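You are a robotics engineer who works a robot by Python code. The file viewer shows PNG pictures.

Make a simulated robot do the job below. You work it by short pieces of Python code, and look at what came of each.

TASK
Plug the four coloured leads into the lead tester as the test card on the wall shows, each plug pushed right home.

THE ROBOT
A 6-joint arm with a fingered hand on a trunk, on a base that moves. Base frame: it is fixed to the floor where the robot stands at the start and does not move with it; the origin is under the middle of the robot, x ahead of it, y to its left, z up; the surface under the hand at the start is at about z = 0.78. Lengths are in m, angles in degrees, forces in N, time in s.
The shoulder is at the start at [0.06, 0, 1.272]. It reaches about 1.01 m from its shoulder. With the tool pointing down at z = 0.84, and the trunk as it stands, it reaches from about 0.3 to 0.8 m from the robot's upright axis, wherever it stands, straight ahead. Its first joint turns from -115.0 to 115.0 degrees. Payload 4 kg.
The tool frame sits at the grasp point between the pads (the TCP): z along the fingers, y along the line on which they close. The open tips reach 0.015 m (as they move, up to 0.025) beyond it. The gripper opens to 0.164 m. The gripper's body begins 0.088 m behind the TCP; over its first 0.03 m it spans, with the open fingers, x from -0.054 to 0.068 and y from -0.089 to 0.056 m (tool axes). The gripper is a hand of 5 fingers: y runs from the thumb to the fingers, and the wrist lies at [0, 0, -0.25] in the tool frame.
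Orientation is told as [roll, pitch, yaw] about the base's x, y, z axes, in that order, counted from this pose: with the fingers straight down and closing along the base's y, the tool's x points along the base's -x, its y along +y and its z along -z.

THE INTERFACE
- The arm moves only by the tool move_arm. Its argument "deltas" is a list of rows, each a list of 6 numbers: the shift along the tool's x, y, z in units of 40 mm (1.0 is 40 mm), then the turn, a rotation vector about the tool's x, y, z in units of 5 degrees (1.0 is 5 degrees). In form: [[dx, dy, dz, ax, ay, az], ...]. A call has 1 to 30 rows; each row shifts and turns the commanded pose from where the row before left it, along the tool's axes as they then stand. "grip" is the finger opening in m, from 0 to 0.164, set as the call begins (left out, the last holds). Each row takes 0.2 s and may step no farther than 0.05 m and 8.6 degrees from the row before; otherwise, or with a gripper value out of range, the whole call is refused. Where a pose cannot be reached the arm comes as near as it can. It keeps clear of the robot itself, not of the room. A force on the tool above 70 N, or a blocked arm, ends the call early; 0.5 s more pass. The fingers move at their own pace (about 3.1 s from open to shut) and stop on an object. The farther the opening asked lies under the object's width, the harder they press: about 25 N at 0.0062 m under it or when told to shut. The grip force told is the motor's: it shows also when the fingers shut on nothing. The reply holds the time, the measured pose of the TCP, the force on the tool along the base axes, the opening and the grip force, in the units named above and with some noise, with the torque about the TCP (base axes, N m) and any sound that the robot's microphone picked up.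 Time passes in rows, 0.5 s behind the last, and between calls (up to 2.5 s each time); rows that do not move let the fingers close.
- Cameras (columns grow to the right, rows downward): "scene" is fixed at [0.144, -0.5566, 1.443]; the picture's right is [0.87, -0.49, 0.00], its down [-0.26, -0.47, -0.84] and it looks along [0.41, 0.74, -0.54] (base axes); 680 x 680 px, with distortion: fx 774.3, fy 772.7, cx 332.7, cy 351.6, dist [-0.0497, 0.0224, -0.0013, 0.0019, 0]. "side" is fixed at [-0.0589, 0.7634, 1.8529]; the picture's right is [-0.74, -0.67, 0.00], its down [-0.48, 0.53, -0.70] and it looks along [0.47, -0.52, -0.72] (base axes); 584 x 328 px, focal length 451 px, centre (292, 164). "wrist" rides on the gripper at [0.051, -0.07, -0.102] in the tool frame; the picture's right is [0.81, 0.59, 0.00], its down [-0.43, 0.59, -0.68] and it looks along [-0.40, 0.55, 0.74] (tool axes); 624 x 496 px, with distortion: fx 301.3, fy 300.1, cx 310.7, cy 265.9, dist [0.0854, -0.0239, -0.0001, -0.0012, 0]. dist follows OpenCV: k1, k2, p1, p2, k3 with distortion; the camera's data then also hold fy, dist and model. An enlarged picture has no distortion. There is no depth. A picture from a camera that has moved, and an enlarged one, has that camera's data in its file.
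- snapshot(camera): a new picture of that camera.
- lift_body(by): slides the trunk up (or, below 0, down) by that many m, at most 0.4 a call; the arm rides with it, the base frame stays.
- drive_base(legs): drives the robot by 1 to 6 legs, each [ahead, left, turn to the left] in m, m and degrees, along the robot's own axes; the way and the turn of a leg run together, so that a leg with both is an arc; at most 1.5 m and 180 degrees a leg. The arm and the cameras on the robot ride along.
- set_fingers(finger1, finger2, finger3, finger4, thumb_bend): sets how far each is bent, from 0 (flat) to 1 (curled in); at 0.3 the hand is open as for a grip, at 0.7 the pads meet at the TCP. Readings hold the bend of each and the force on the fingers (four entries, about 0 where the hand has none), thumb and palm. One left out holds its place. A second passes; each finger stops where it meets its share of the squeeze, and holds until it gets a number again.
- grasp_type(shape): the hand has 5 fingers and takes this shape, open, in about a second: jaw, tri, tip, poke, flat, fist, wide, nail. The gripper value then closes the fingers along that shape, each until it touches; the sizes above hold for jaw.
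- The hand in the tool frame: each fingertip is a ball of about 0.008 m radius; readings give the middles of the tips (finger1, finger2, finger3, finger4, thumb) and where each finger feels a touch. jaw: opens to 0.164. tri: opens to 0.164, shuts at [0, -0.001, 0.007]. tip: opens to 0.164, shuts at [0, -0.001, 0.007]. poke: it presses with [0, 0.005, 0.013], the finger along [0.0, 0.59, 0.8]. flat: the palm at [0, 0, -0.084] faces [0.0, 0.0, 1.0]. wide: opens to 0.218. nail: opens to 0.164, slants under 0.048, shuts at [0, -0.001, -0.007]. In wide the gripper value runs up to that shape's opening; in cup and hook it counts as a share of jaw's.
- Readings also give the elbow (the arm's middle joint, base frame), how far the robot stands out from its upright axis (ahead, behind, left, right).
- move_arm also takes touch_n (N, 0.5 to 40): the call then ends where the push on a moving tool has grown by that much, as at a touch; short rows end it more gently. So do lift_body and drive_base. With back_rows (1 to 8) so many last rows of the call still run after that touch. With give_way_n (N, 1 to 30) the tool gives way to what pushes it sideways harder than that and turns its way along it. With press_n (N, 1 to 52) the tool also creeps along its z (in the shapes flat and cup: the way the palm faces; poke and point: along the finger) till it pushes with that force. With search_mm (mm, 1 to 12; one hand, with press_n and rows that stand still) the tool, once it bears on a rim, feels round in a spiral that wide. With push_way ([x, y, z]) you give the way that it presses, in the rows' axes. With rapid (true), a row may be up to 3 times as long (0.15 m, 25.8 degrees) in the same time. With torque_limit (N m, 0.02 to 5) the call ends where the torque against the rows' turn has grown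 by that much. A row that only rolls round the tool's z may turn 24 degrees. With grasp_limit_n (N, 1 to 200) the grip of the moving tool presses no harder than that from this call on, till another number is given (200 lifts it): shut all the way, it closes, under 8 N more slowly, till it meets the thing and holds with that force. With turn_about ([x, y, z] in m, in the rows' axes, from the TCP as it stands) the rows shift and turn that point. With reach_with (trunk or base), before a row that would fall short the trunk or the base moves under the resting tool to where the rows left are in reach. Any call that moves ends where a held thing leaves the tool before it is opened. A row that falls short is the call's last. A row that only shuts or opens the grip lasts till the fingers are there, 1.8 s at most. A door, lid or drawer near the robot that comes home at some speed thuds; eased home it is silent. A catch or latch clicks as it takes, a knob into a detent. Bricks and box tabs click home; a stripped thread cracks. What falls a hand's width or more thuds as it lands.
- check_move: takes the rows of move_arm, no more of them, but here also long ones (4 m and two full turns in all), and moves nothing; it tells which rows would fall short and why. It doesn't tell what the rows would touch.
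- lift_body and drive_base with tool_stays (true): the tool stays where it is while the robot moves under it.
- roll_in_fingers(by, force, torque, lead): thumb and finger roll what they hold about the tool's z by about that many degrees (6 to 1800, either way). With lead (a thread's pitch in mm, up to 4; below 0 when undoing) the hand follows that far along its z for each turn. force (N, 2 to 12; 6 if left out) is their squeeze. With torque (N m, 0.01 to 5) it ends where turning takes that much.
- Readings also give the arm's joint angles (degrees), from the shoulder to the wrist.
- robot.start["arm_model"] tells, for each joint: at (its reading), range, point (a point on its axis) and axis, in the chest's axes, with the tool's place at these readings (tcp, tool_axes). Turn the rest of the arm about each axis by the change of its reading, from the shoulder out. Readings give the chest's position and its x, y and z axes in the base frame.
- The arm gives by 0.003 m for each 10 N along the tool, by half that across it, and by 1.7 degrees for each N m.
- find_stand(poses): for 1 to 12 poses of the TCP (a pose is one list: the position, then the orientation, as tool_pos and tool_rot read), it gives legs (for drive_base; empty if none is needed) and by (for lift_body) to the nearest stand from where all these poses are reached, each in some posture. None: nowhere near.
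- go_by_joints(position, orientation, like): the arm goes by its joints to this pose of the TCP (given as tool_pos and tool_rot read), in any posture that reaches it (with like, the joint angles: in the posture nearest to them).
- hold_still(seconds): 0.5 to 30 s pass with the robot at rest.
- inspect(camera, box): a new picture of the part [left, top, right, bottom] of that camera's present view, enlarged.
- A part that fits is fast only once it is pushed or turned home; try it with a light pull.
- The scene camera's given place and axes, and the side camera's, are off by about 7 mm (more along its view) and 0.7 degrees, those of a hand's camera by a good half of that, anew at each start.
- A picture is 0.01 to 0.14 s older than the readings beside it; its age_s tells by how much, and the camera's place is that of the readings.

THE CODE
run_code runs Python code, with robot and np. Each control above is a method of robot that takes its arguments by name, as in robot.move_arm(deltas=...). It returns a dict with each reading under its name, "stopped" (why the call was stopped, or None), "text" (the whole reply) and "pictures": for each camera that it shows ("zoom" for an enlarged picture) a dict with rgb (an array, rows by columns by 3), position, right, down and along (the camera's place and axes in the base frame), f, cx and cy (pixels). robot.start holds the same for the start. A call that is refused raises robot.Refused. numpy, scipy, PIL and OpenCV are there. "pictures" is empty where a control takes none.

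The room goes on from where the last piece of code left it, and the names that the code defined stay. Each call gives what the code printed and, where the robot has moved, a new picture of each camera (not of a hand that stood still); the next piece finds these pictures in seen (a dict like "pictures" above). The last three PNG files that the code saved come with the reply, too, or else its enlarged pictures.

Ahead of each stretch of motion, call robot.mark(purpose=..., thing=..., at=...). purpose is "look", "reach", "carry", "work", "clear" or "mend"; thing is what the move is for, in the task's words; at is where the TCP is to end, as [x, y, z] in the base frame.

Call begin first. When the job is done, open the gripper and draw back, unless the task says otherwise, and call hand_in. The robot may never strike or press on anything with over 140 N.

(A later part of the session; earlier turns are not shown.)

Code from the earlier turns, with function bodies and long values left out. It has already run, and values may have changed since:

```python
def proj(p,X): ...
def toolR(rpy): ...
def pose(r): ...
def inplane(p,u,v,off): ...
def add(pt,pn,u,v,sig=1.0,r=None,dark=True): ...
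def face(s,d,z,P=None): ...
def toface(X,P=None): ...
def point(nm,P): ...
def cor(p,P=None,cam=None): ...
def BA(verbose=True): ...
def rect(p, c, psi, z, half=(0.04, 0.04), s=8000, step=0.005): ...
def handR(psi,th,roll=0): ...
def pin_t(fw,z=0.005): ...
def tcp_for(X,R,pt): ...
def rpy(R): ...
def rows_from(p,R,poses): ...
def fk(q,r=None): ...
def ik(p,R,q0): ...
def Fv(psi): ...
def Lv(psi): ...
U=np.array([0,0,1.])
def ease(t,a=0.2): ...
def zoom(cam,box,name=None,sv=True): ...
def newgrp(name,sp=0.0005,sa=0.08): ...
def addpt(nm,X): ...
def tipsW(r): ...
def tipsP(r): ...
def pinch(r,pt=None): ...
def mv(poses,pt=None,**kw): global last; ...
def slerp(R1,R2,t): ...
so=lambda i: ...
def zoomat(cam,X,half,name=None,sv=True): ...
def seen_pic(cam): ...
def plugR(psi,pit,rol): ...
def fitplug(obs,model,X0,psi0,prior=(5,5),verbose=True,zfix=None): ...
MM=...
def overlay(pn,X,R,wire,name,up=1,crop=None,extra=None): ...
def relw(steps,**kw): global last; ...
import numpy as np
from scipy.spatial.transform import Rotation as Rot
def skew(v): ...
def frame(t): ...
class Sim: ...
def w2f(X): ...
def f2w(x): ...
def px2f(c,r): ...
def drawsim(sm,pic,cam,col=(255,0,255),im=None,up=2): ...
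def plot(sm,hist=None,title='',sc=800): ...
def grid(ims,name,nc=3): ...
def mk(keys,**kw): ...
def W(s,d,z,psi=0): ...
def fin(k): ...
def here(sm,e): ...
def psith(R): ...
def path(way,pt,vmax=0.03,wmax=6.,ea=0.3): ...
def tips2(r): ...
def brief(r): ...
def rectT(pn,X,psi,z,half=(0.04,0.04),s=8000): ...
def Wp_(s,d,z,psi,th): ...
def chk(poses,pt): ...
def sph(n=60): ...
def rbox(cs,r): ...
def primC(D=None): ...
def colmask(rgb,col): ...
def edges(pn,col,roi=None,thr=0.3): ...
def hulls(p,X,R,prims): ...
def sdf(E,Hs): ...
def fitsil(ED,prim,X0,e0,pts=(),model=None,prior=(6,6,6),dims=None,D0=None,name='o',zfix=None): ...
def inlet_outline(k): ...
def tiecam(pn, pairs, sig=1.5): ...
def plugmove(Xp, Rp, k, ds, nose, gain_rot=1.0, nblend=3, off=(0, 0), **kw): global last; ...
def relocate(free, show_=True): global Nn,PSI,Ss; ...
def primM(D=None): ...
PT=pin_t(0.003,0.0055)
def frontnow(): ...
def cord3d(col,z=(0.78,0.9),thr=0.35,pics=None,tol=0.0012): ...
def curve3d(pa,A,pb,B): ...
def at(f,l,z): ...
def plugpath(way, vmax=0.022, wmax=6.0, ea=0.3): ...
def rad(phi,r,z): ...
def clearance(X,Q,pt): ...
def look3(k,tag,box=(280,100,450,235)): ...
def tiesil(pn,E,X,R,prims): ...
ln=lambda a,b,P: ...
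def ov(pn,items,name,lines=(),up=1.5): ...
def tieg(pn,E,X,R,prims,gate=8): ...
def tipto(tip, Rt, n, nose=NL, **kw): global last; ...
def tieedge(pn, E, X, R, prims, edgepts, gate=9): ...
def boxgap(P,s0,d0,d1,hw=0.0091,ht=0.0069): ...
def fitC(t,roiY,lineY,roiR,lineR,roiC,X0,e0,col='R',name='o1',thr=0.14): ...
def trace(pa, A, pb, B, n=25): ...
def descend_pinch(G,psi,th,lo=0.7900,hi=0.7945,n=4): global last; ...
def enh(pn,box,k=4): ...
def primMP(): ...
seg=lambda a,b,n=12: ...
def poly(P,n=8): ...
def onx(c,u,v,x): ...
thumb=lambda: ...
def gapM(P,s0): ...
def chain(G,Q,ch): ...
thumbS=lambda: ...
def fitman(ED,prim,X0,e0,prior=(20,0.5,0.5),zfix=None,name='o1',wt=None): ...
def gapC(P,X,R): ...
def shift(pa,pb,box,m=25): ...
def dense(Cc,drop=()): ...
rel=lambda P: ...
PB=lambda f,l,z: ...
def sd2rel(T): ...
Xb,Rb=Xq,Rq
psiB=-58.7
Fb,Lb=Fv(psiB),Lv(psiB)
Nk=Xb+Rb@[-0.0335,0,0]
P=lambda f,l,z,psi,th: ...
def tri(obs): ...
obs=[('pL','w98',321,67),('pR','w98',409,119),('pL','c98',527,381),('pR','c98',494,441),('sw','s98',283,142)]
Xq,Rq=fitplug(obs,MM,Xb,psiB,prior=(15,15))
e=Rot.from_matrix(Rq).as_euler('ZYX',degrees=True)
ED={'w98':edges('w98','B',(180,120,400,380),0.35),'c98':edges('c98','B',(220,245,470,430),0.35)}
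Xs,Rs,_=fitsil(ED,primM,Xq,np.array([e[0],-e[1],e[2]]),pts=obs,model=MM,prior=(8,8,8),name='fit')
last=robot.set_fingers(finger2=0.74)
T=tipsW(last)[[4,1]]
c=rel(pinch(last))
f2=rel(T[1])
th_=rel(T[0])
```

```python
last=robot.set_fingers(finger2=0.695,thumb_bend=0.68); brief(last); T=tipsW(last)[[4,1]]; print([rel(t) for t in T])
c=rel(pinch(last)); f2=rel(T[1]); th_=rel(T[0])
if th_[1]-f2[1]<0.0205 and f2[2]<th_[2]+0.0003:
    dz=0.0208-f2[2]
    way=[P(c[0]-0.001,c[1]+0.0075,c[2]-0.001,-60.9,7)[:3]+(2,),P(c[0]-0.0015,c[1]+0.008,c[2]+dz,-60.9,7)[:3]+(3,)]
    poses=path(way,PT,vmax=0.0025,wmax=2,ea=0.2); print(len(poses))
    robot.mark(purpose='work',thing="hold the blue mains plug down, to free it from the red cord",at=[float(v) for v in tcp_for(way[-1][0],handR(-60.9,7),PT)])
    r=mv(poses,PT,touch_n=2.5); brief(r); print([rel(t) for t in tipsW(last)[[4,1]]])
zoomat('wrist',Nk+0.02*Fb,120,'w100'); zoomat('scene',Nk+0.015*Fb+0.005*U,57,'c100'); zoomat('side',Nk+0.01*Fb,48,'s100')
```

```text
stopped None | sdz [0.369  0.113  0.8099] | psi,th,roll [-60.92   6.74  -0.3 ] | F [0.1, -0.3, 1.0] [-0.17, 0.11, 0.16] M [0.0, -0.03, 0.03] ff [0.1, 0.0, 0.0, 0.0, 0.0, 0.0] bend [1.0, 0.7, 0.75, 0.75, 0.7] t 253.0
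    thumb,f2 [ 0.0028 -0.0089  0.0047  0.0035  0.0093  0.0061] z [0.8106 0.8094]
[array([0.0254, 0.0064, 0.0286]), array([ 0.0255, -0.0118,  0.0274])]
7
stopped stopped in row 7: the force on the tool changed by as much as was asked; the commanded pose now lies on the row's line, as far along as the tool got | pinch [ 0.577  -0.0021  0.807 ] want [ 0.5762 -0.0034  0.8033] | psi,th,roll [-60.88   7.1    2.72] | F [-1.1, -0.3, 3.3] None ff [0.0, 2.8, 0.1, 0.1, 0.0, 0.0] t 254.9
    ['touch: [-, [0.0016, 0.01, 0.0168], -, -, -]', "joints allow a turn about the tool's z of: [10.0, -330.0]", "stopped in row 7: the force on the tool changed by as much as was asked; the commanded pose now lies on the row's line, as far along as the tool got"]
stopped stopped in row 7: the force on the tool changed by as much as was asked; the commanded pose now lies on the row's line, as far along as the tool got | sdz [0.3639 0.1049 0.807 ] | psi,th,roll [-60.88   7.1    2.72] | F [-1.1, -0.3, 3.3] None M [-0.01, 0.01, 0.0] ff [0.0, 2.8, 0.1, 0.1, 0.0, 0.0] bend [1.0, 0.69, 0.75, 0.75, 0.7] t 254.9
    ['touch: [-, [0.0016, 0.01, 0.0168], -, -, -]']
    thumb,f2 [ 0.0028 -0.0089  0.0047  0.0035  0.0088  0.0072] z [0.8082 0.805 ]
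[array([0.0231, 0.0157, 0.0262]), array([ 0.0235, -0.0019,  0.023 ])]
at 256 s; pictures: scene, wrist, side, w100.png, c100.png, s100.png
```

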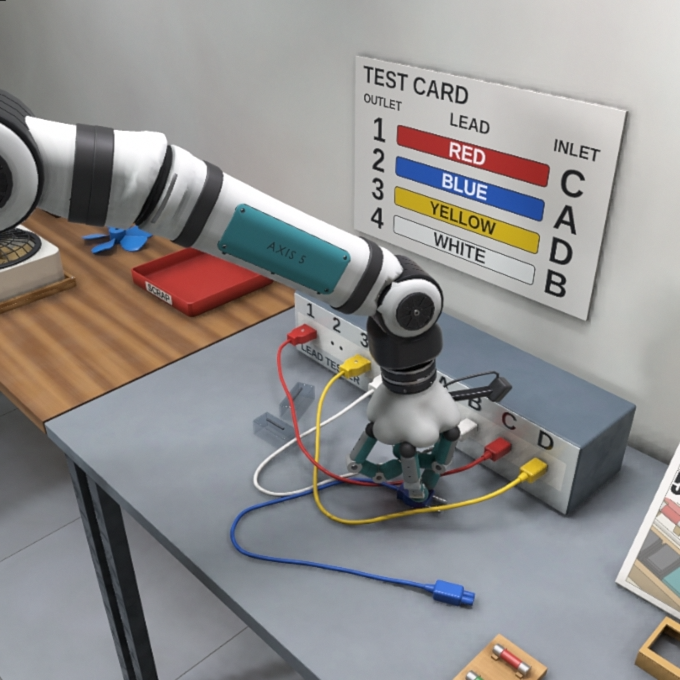

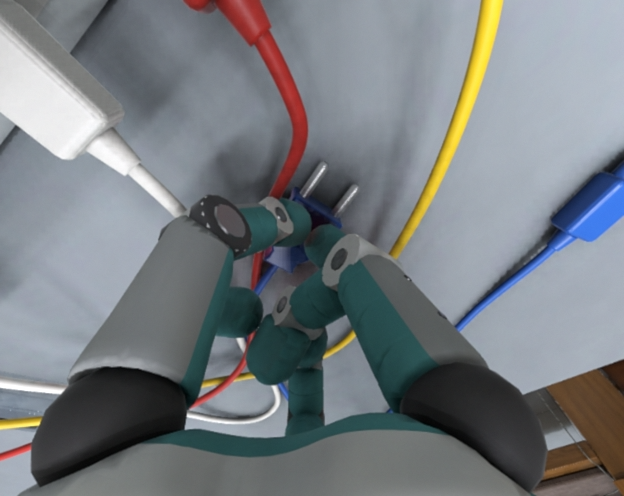

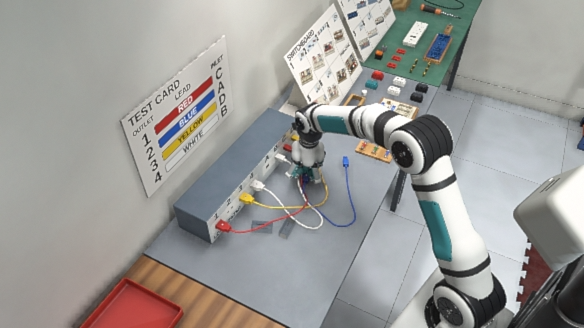

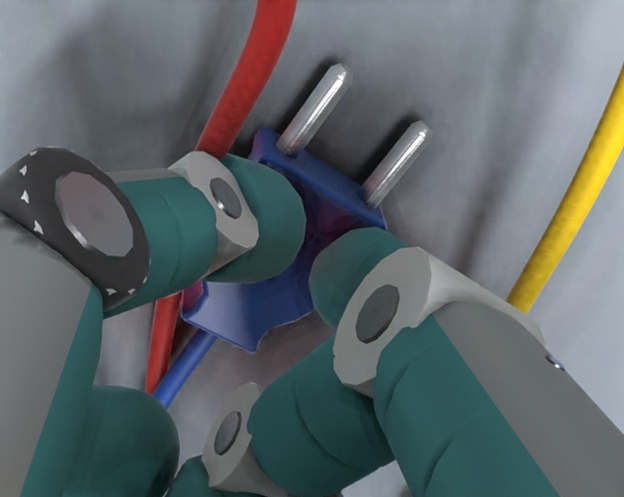

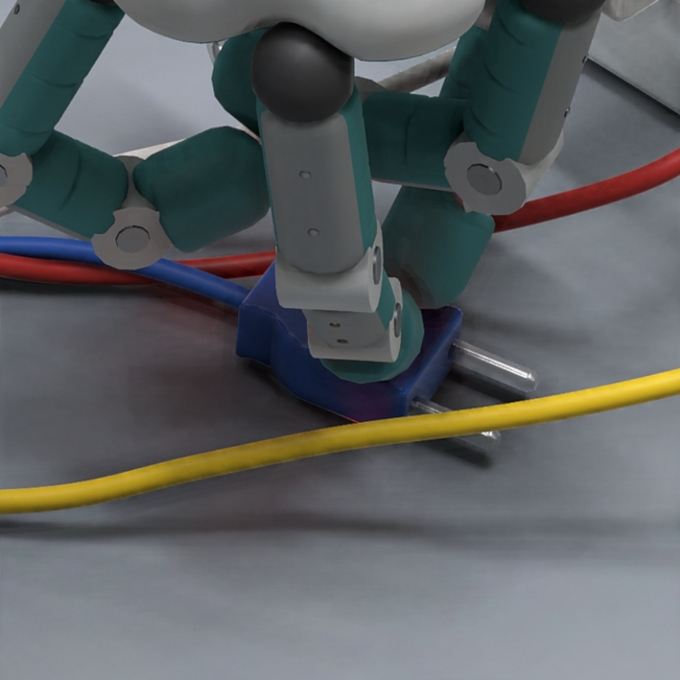

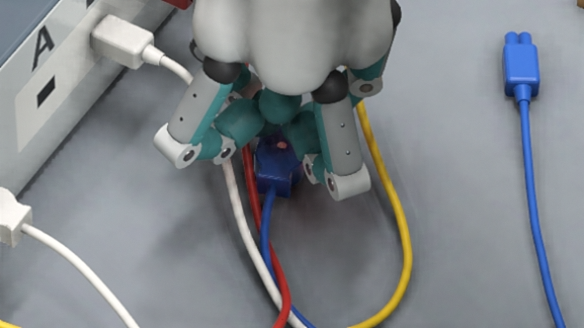

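```python
last=robot.set_fingers(finger2=0.645,thumb_bend=0.62); brief(last); T=tipsW(last)[[4,1]]; print([rel(t) for t in T])
zoomat('wrist',Nk+0.02*Fb,120,'w101'); zoomat('scene',Nk+0.015*Fb+0.005*U,57,'c101'); zoomat('side',Nk+0.01*Fb,48,'s101')
```

```text
stopped None | sdz [0.3637 0.1044 0.8055] | psi,th,roll [-60.79   7.26   3.5 ] | F [-0.9, -0.3, 0.2] [-0.39, 0.12, 0.58] M [0.01, -0.02, -0.01] ff [0.0, 0.0, 0.0, 0.0, 0.0, 0.0] bend [1.0, 0.63, 0.75, 0.75, 0.63] t 257.4
    thumb,f2 [ 0.0062 -0.0205  0.0035  0.0076  0.0213  0.0055] z [0.8092 0.8048]
[array([0.0268, 0.0276, 0.0272]), array([ 0.0269, -0.014 ,  0.0228])]
at 257 s; pictures: scene, wrist, side, w101.png, c101.png, s101.png
```

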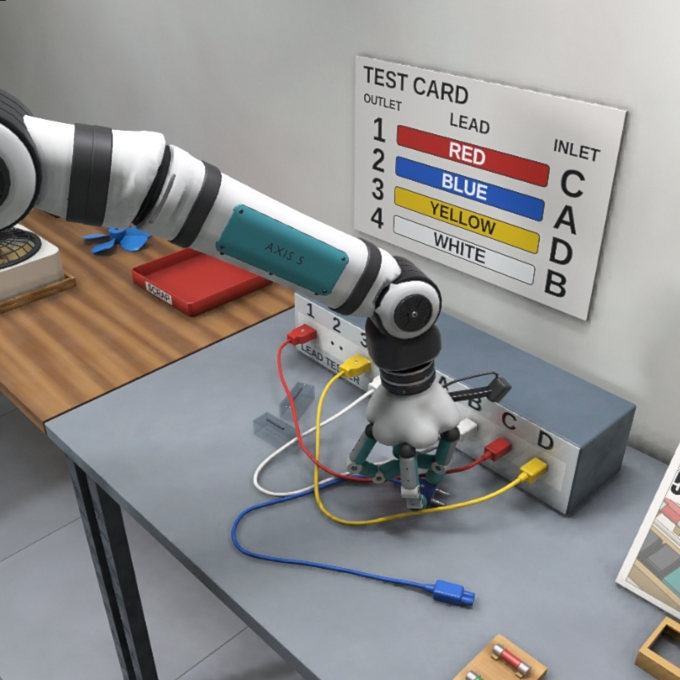

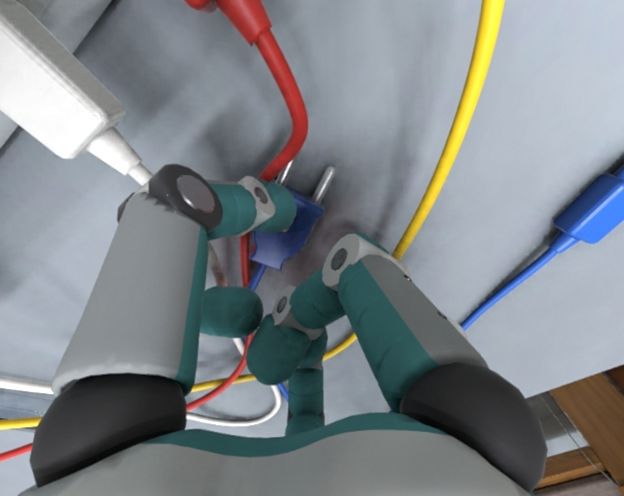

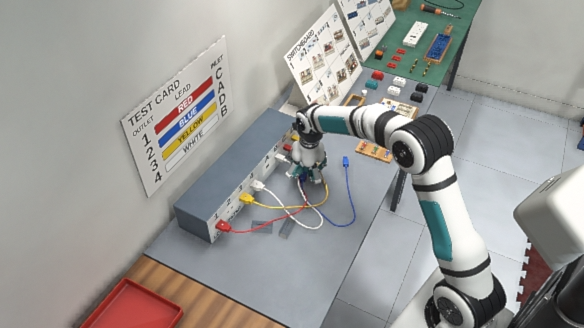

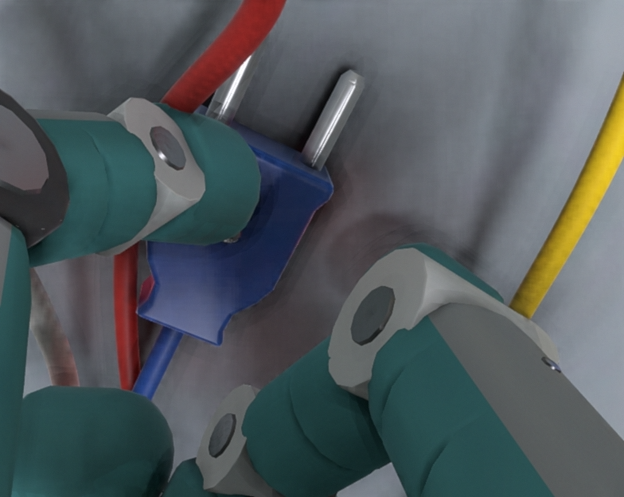

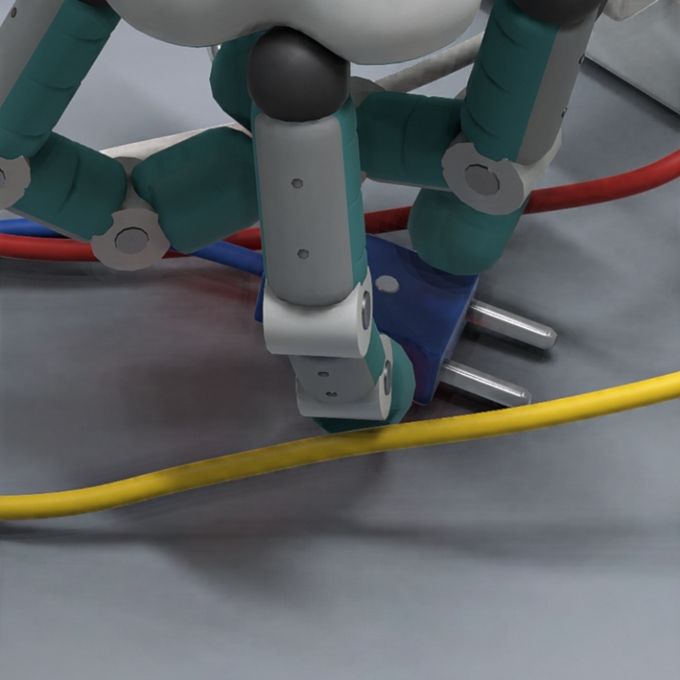

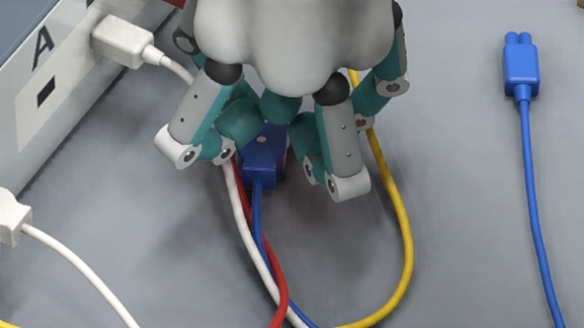

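```python
robot.mark(purpose='mend',thing="hold the blue mains plug down, to free it from the red cord",at=[float(v) for v in pose(last)[0]])
relw([0.002*U,0.002*U])
last=robot.set_fingers(finger2=0.695,thumb_bend=0.68); brief(last); T=tipsW(last)[[4,1]]; print([rel(t) for t in T])
zoomat('wrist',Nk+0.02*Fb,120,'w102'); zoomat('scene',Nk+0.015*Fb+0.005*U,57,'c102'); zoomat('side',Nk+0.01*Fb,48,'s102')
```

```text
stopped None | sdz [0.3646 0.1045 0.8102] | psi,th,roll [-60.9    7.32   3.38] | F [-1.0, -0.7, -0.3] None M [0.02, -0.01, 0.0] ff [0.0, 0.1, 0.0, 0.0, 0.0, 0.1] bend [1.0, 0.64, 0.75, 0.75, 0.63] t 258.0
    thumb,f2 [ 0.0064 -0.0202  0.0048  0.006   0.0203  0.0059] z [0.8125 0.809 ]
stopped None | sdz [0.3646 0.1042 0.81  ] | psi,th,roll [-60.8    7.32   3.38] | F [-0.3, -0.4, -0.1] [-0.24, -0.06, 0.11] M [-0.02, 0.01, 0.01] ff [0.1, 0.0, 0.0, 0.0, 0.0, 0.1] bend [1.0, 0.69, 0.75, 0.75, 0.7] t 258.9
    thumb,f2 [ 0.0033 -0.009   0.0046  0.0034  0.0093  0.0071] z [0.8115 0.808 ]
[array([0.0245, 0.0162, 0.0295]), array([ 0.0242, -0.002 ,  0.026 ])]
at 259 s; pictures: scene, wrist, side, w102.png, c102.png, s102.png
```

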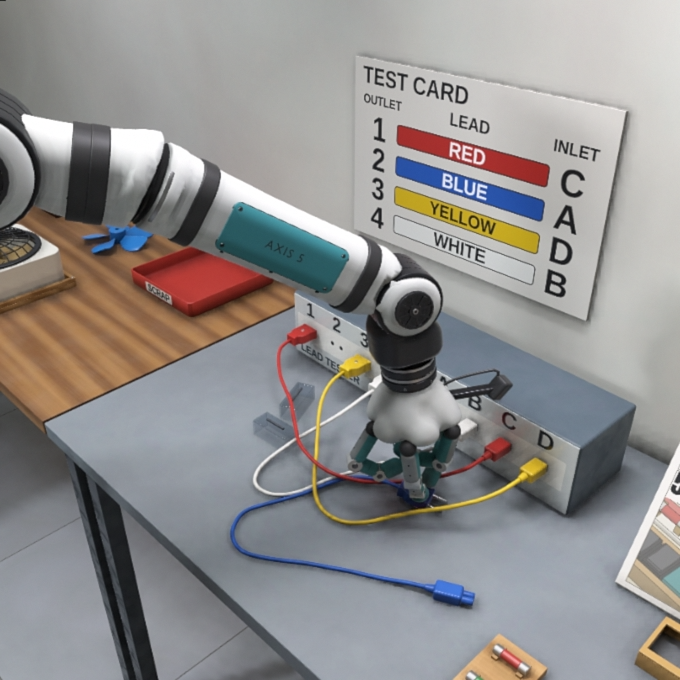

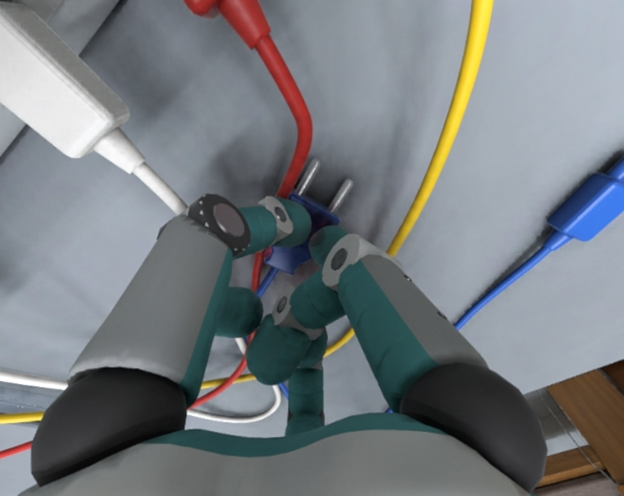

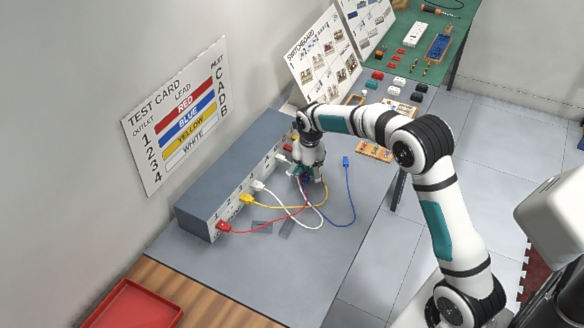

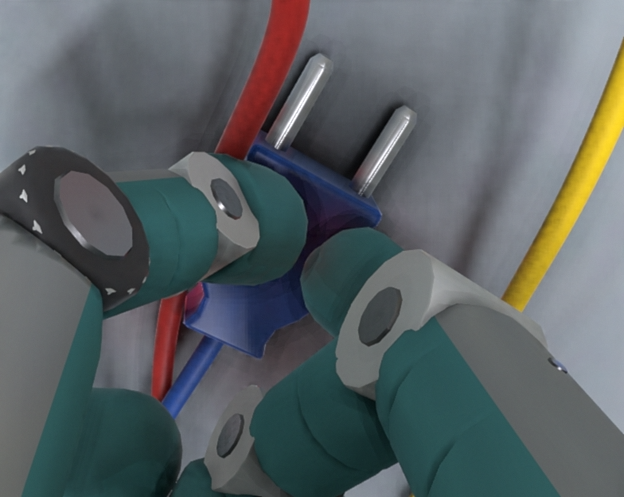

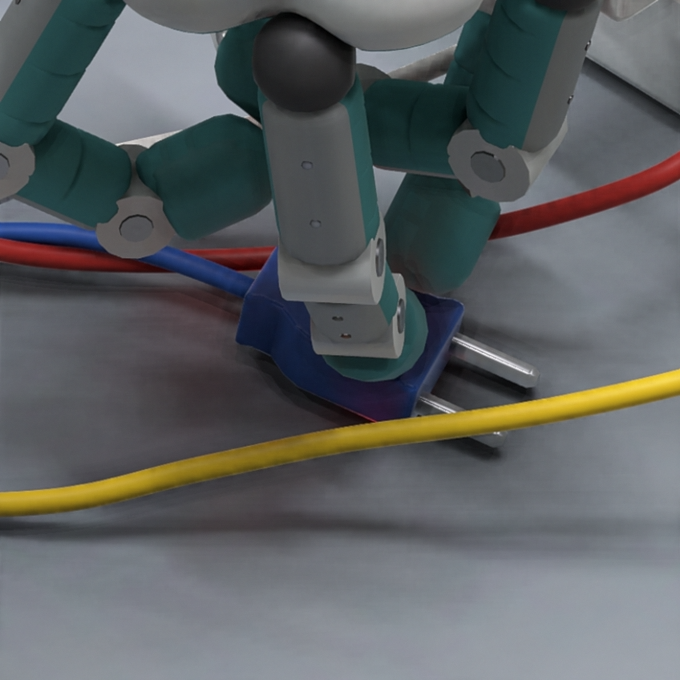

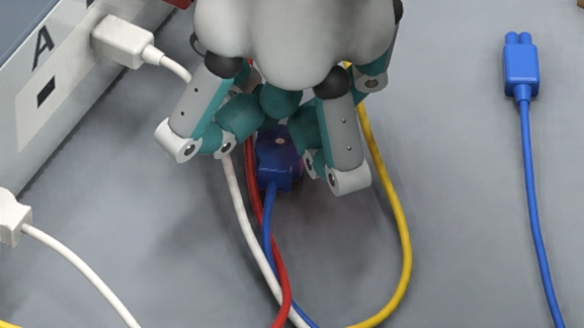

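```python
robot.mark(purpose='work',thing="hold the blue mains plug down, to free it from the red cord",at=[float(v) for v in pose(last)[0]-0.012*Lb-0.004*U])
r=relw([0.0012*Lb-0.001*Fb-0.001*U,0.0012*Lb-0.001*Fb-0.0012*U,-0.0012*U,-0.001*U,-0.001*U,-0.001*U],touch_n=3); print([rel(t) for t in tipsW(last)[[4,1]]])
if last['finger forces'][1]>1.5 and last['finger forces'][4]<0.5:
    r=relw([-0.0015*Lb,-0.0025*Lb,-0.003*Lb,-0.003*Lb,-0.0025*Lb,-0.0015*Lb],press_n=4); print([rel(t) for t in tipsW(last)[[4,1]]])
    if last['finger forces'][1]>2:
        last=robot.set_fingers(thumb_bend=0.595); brief(last); print([rel(t) for t in tipsW(last)[[4,1]]])
zoomat('wrist',Nk+0.02*Fb,120,'w103'); zoomat('scene',Nk+0.015*Fb+0.005*U,57,'c103'); zoomat('side',Nk+0.01*Fb,48,'s103')
```

```text
stopped stopped in row 6: the force on the tool changed by as much as was asked; the commanded pose now lies on the row's line, as far along as the tool got | sdz [0.3626 0.1027 0.8066] | psi,th,roll [-60.8    7.32   3.38] | F [1.8, 0.2, 2.7] None M [0.02, 0.01, -0.03] ff [0.0, 2.9, 0.0, 0.1, 0.0, 0.0] bend [1.0, 0.69, 0.75, 0.75, 0.69] t 260.8
    ['touch: [-, [0.0021, 0.0111, 0.0156], -, -, -]']
    thumb,f2 [ 0.0023 -0.0083  0.004   0.004   0.0096  0.0078] z [0.8085 0.8039]
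[array([0.022 , 0.0176, 0.0265]), array([ 0.0236, -0.0001,  0.0219])]
stopped stopped in row 6: the held thing left the tool; the commanded pose is now the measured one | sdz [0.3648 0.1154 0.8041] | psi,th,roll [-60.8    7.32   3.38] | F [0.2, 0.6, 0.7] None M [-0.01, 0.0, 0.02] ff [0.0, 0.0, 0.1, 0.0, 0.5, 0.0] bend [1.0, 0.69, 0.75, 0.75, 0.69] t 262.6
    ['touch: [-, -, -, -, [-0.0051, -0.0071, 0.0132]]']
    thumb,f2 [ 0.0028 -0.0074  0.0031  0.0028  0.0098  0.0071] z [0.8069 0.802 ]
[array([0.0204, 0.0039, 0.0249]), array([ 0.0203, -0.013 ,  0.02  ])]
at 263 s; pictures: scene, wrist, side, w103.png, c103.png, s103.png
```

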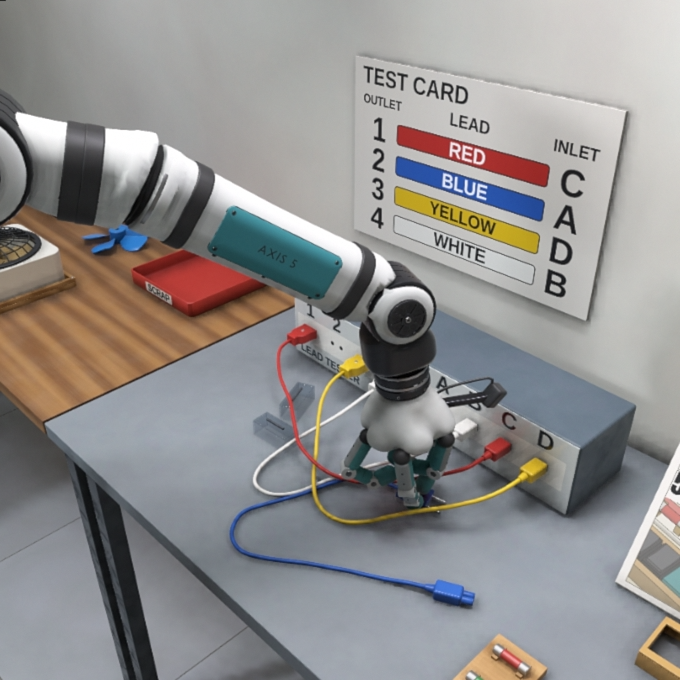

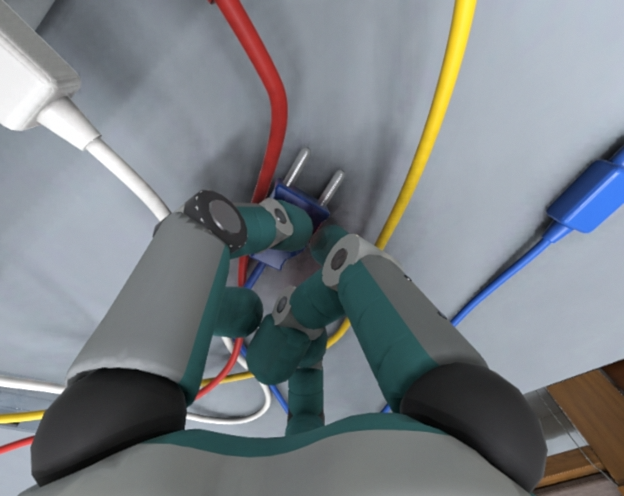

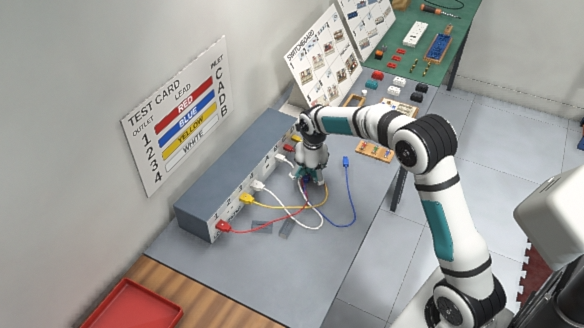

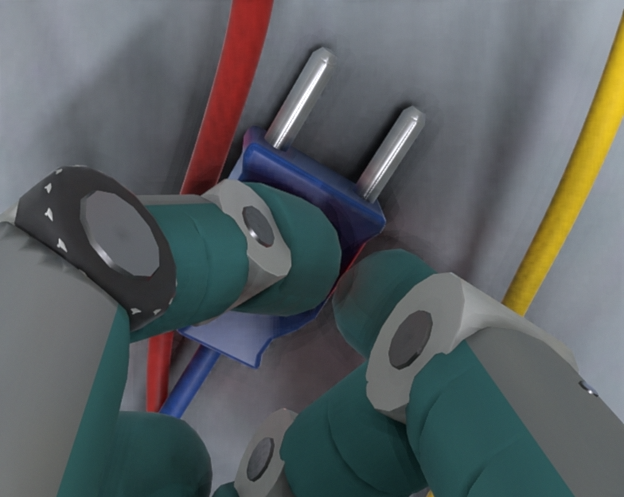

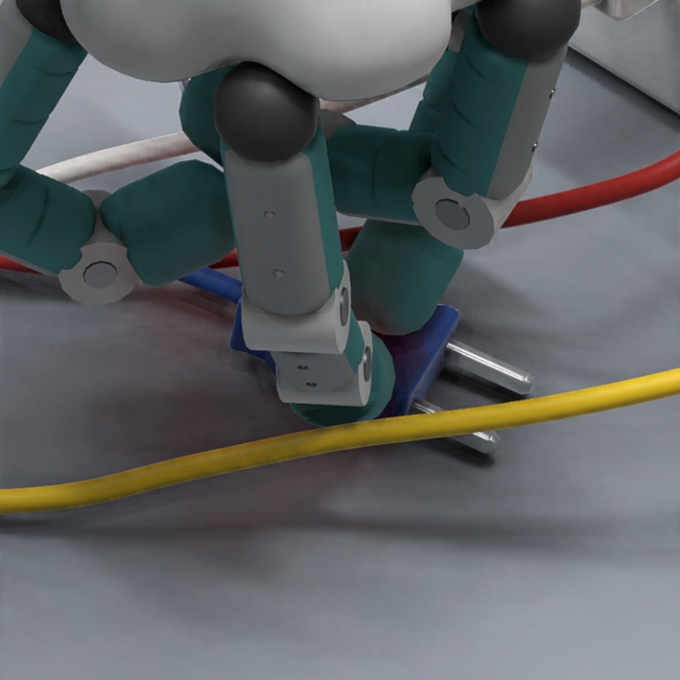

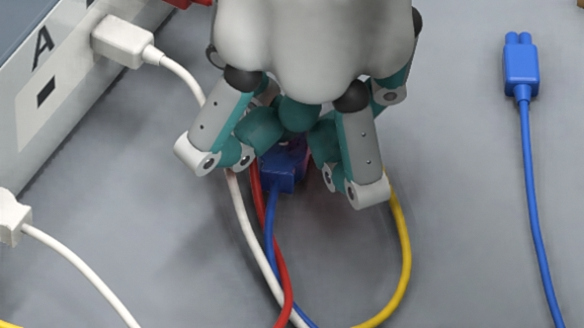

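```python
tp=np.array(last['fingertips'][4]); X0=pinch(last,tp); a=psith(pose(last)[1])
poses=[(X0+d,handR(a[0],a[1],ro)) for d,ro in ((-0.0005*Lb,1.5),(-0.001*Lb-0.0006*U,-0.5),(-0.001*Lb-0.0014*U,-2),(-0.001*Lb-0.0024*U,-2),(-0.001*Lb-0.0034*U,-2),(-0.001*Lb-0.0044*U,-2))]
robot.mark(purpose='work',thing="slide the thumb between the blue mains plug and the red cord",at=[float(v) for v in tcp_for(*poses[-1],tp)])
r=mv(poses,tp,touch_n=3); brief(r); print([rel(t) for t in tipsW(last)[[4,1]]])
if last['finger forces'][4]>1.8:
    last=robot.set_fingers(finger2=0.605,thumb_bend=0.615); brief(last); print([rel(t) for t in tipsW(last)[[4,1]]])
zoomat('wrist',Nk+0.02*Fb,120,'w104'); zoomat('scene',Nk+0.015*Fb+0.005*U,57,'c104'); zoomat('side',Nk+0.01*Fb,48,'s104')
```

```text
stopped stopped in row 6: the force on the tool changed by as much as was asked; the commanded pose now lies on the row's line, as far along as the tool got | pinch [ 0.5715 -0.003   0.8036] want [ 0.5722 -0.0018  0.8025] | psi,th,roll [-60.91   7.32  -2.06] | F [-0.5, 1.0, 1.6] None ff [0.1, 0.0, 0.0, 0.0, 1.9, 0.0] t 264.8
    ['touch: [-, -, -, -, [-0.0049, -0.0079, 0.0105]]', "joints allow a turn about the tool's z of: [10.0, -330.0]", "stopped in row 6: the force on the tool changed by as much as was asked; the commanded pose now lies on the row's line, as far along as the tool got"]
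stopped stopped in row 6: the force on the tool changed by as much as was asked; the commanded pose now lies on the row's line, as far along as the tool got | sdz [0.3662 0.1174 0.8015] | psi,th,roll [-60.91   7.32  -2.06] | F [-0.5, 1.0, 1.6] None M [0.0, 0.01, 0.0] ff [0.1, 0.0, 0.0, 0.0, 1.9, 0.0] bend [1.0, 0.69, 0.75, 0.75, 0.68] t 264.8
    ['touch: [-, -, -, -, [-0.0049, -0.0079, 0.0105]]']
    thumb,f2 [ 0.0026 -0.0084  0.0017  0.0028  0.0098  0.0071] z [0.8049 0.8003]
[array([0.0207, 0.0028, 0.0229]), array([ 0.0209, -0.0156,  0.0183])]
stopped None | sdz [0.3669 0.118  0.8013] | psi,th,roll [-60.91   7.32  -2.06] | F [0.0, -0.4, 0.5] [-0.28, 0.09, 0.38] M [0.02, -0.01, 0.04] ff [0.0, 0.0, 0.1, 0.1, 0.3, 0.0] bend [1.0, 0.6, 0.75, 0.75, 0.61] t 266.2
    ['touch: [-, -, -, -, [-0.0053, -0.0181, 0.0085]]']
    thumb,f2 [ 0.006  -0.0192  0.      0.0086  0.0271  0.0058] z [0.8065 0.8027]
[array([0.0248, 0.0128, 0.0245]), array([ 0.0262, -0.0337,  0.0207])]
at 267 s; pictures: scene, wrist, side, w104.png, c104.png, s104.png
```

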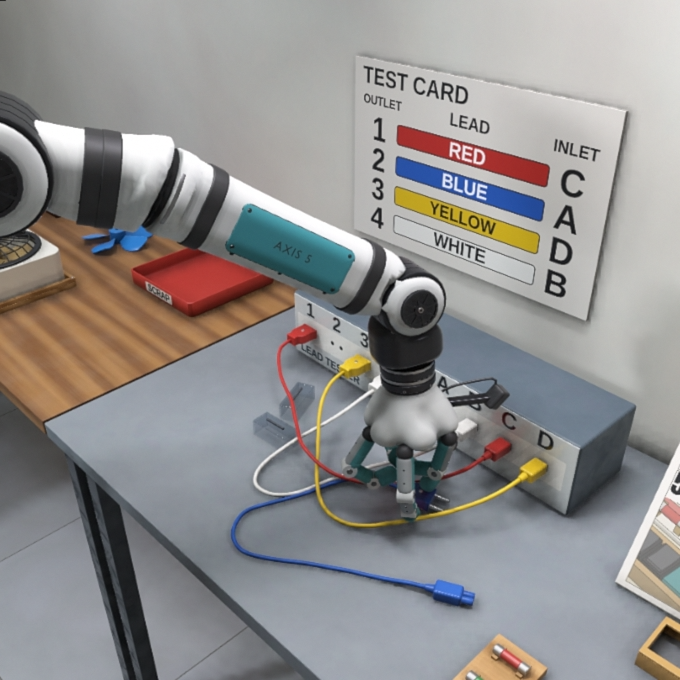

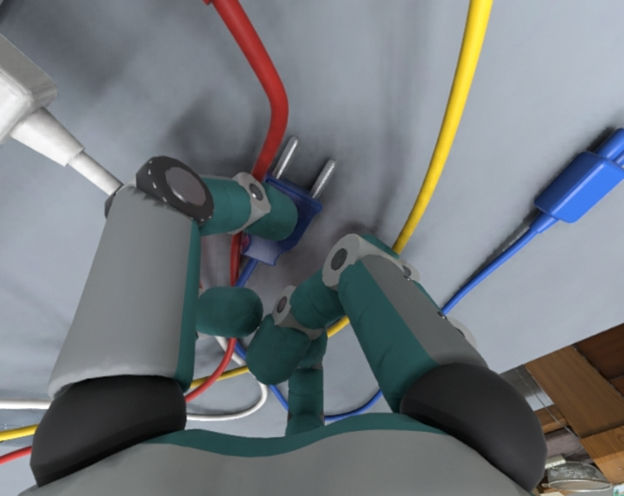

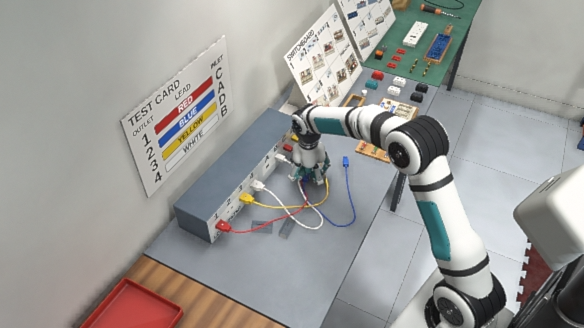

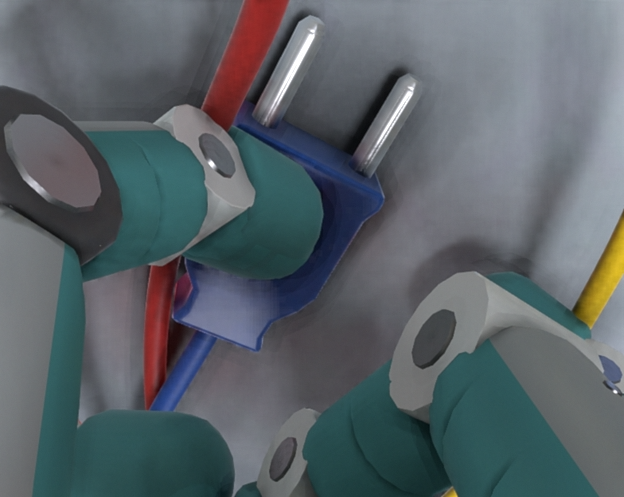

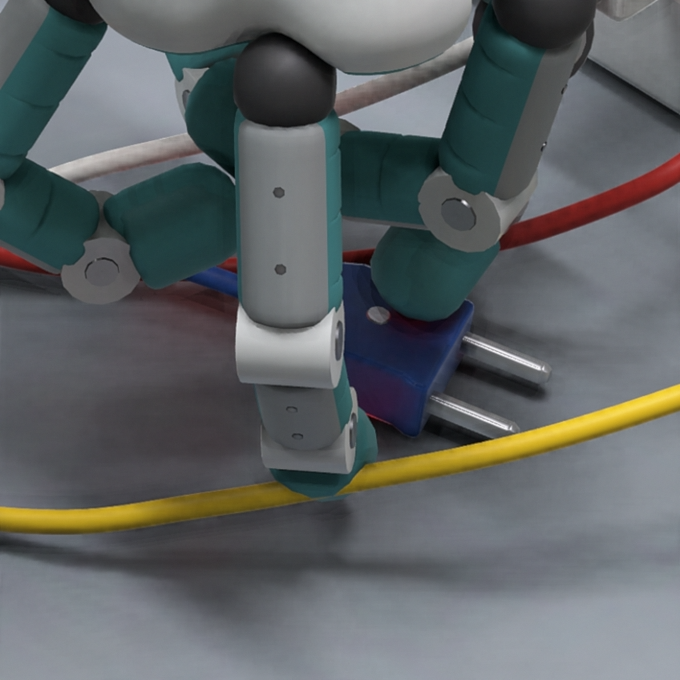

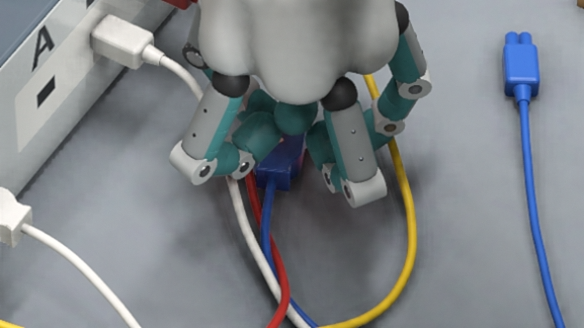

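```python
obs=[('pL','w104',311,25),('pR','w104',408,83),('pL','c104',542,371),('pR','c104',512,429,3),('sw','c104',378,314)]
Xq,Rq=fitplug(obs,MM,Xb,psiB,prior=(15,15))
print('front',rel(Xq),'neck',rel(Xq+Rq@[-0.0335,0,0]),[rel(t) for t in tipsW(last)[[4,1]]])
ov('w104',[(Xq,Rq,primMP())],'o1'); ov('c104',[(Xq,Rq,primMP())],'o2')
Tr=trace('w104',[(266,2),(244,60),(218,118),(185,195),(162,268),(155,340),(155,405)],'c104',[(680,168),(620,196),(560,220),(502,238),(430,251),(360,258),(230,264),(100,268),(0,255)],12)
print(sd2rel(Tr))
Ty=trace('w104',[(622,240),(604,280),(584,322)],'c104',[(680,397),(600,421),(520,443),(440,462),(360,479),(270,497),(180,510),(90,520),(0,520)],4)
print(sd2rel(Ty))
```

```text
front centre [ 0.5859 -0.0114  0.7881] sdz [0.3749 0.0982 0.7881] psi,pitch,roll [-55.64  -3.52  -0.74] sd [0.24 0.24 0.37 0.93 1.38 2.25] 
 res [-1.4  1.5 -0.   1.3  1.2  0.2  0.2  0.5  2.4  1.3 -0.2 -0. ]
front [0.0357 0.0097 0.0061] neck [0.0023 0.0079 0.0082] [array([0.0248, 0.0128, 0.0245]), array([ 0.0262, -0.0337,  0.0207])]
[[ 0.0604  0.0331  0.0455  0.4192]
 [ 0.0552  0.0318  0.041   0.446 ]
 [ 0.0492  0.0306  0.036   0.7516]
 [ 0.0424  0.0294  0.031   0.1815]
 [ 0.0349  0.0281  0.026   0.3396]
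 [ 0.0267  0.0268  0.0215  0.6214]
 [ 0.018   0.0252  0.0175  0.3321]
 [ 0.0087  0.0232  0.014   0.8758]
 [-0.0006  0.0204  0.0115  0.5001]
 [-0.0102  0.0167  0.0095  0.9268]
 [-0.0201  0.0124  0.008   0.9297]
 [-0.0308  0.0075  0.0065  0.4851]]
[[ 0.0565 -0.0346  0.0305  0.479 ]
 [ 0.0513 -0.0378  0.029   0.8632]
 [ 0.0456 -0.0414  0.027   1.033 ]
 [ 0.0396 -0.0447  0.0255  0.923 ]]
at 267 s; pictures: o1.png, o2.png
```

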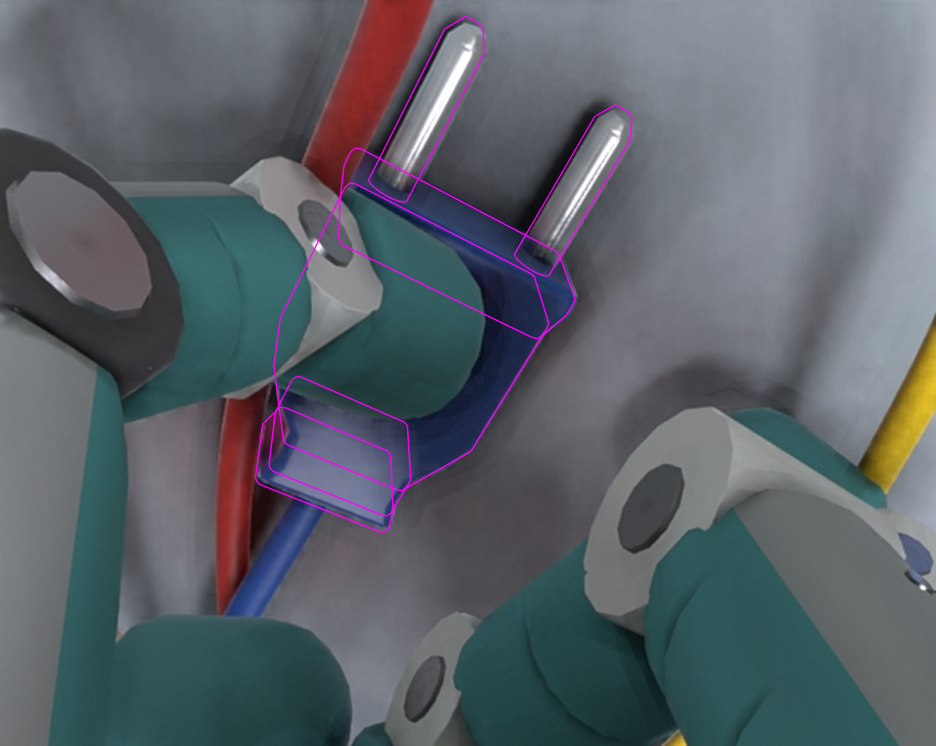

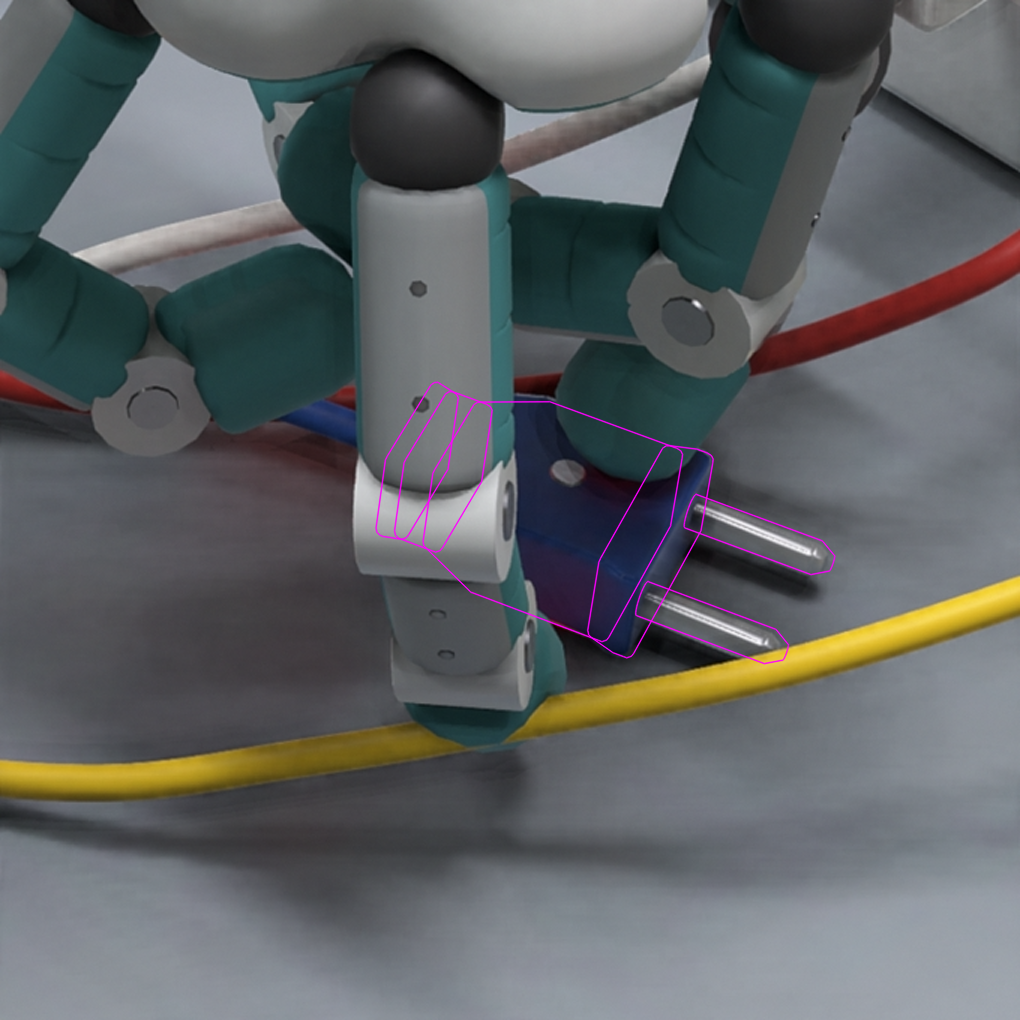

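```python
tp=np.array(last['fingertips'][4]); X0=pinch(last,tp); a=psith(pose(last)[1])
ls=[0,0,0.0015,0.004,0.0065,0.009,0.0115,0.014,0.0165,0.0185,0.020]; zs=[0.0012,0.002]+[0.002]*5+[0.0025,0.004,0.0055,0.007]
poses=[(X0+l*Lb-z*U-0.001*Fb*min(1,i/3),handR(a[0],a[1],a[2]+4*min(1,i/5))) for i,(l,z) in enumerate(zip(ls,zs))]
robot.mark(purpose='work',thing="slide the thumb between the blue mains plug and the red cord",at=[float(v) for v in tcp_for(*poses[-1],tp)])
r=mv(poses,tp,press_n=3.5); brief(r); print([rel(t) for t in tipsW(last)[[4,1]]])
zoomat('wrist',Nk+0.02*Fb+0.01*Lb,120,'w105'); zoomat('scene',Nk+0.015*Fb+0.005*U+0.01*Lb,57,'c105'); zoomat('side',Nk+0.01*Fb,48,'s105')
```

```text
stopped None | pinch [0.5963 0.0093 0.7996] want [0.5994 0.0108 0.7995] | psi,th,roll [-60.99   7.26   2.56] | F [-7.6, -5.4, 3.8] None ff [0.0, 0.0, 0.1, 0.0, 5.9, 0.1] t 269.7
    ['touch: [-, -, -, -, [-0.0048, -0.0662, -0.0345]]', "joints allow a turn about the tool's z of: [10.0, -330.0]"]
stopped None | sdz [0.3602 0.1023 0.7929] | psi,th,roll [-60.99   7.26   2.56] | F [-7.6, -5.4, 3.8] None M [0.28, -0.39, -0.12] ff [0.0, 0.0, 0.1, 0.0, 5.9, 0.1] bend [1.0, 0.6, 0.75, 0.75, 0.59] t 269.7
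    ['touch: [-, -, -, -, [-0.0048, -0.0662, -0.0345]]']
    thumb,f2 [ 0.0062 -0.0195 -0.0056  0.0086  0.0271  0.0058] z [0.8052 0.7921]
[array([0.023 , 0.0294, 0.0232]), array([ 0.0249, -0.0167,  0.0101])]
at 270 s; pictures: scene, wrist, side, w105.png, c105.png, s105.png
```

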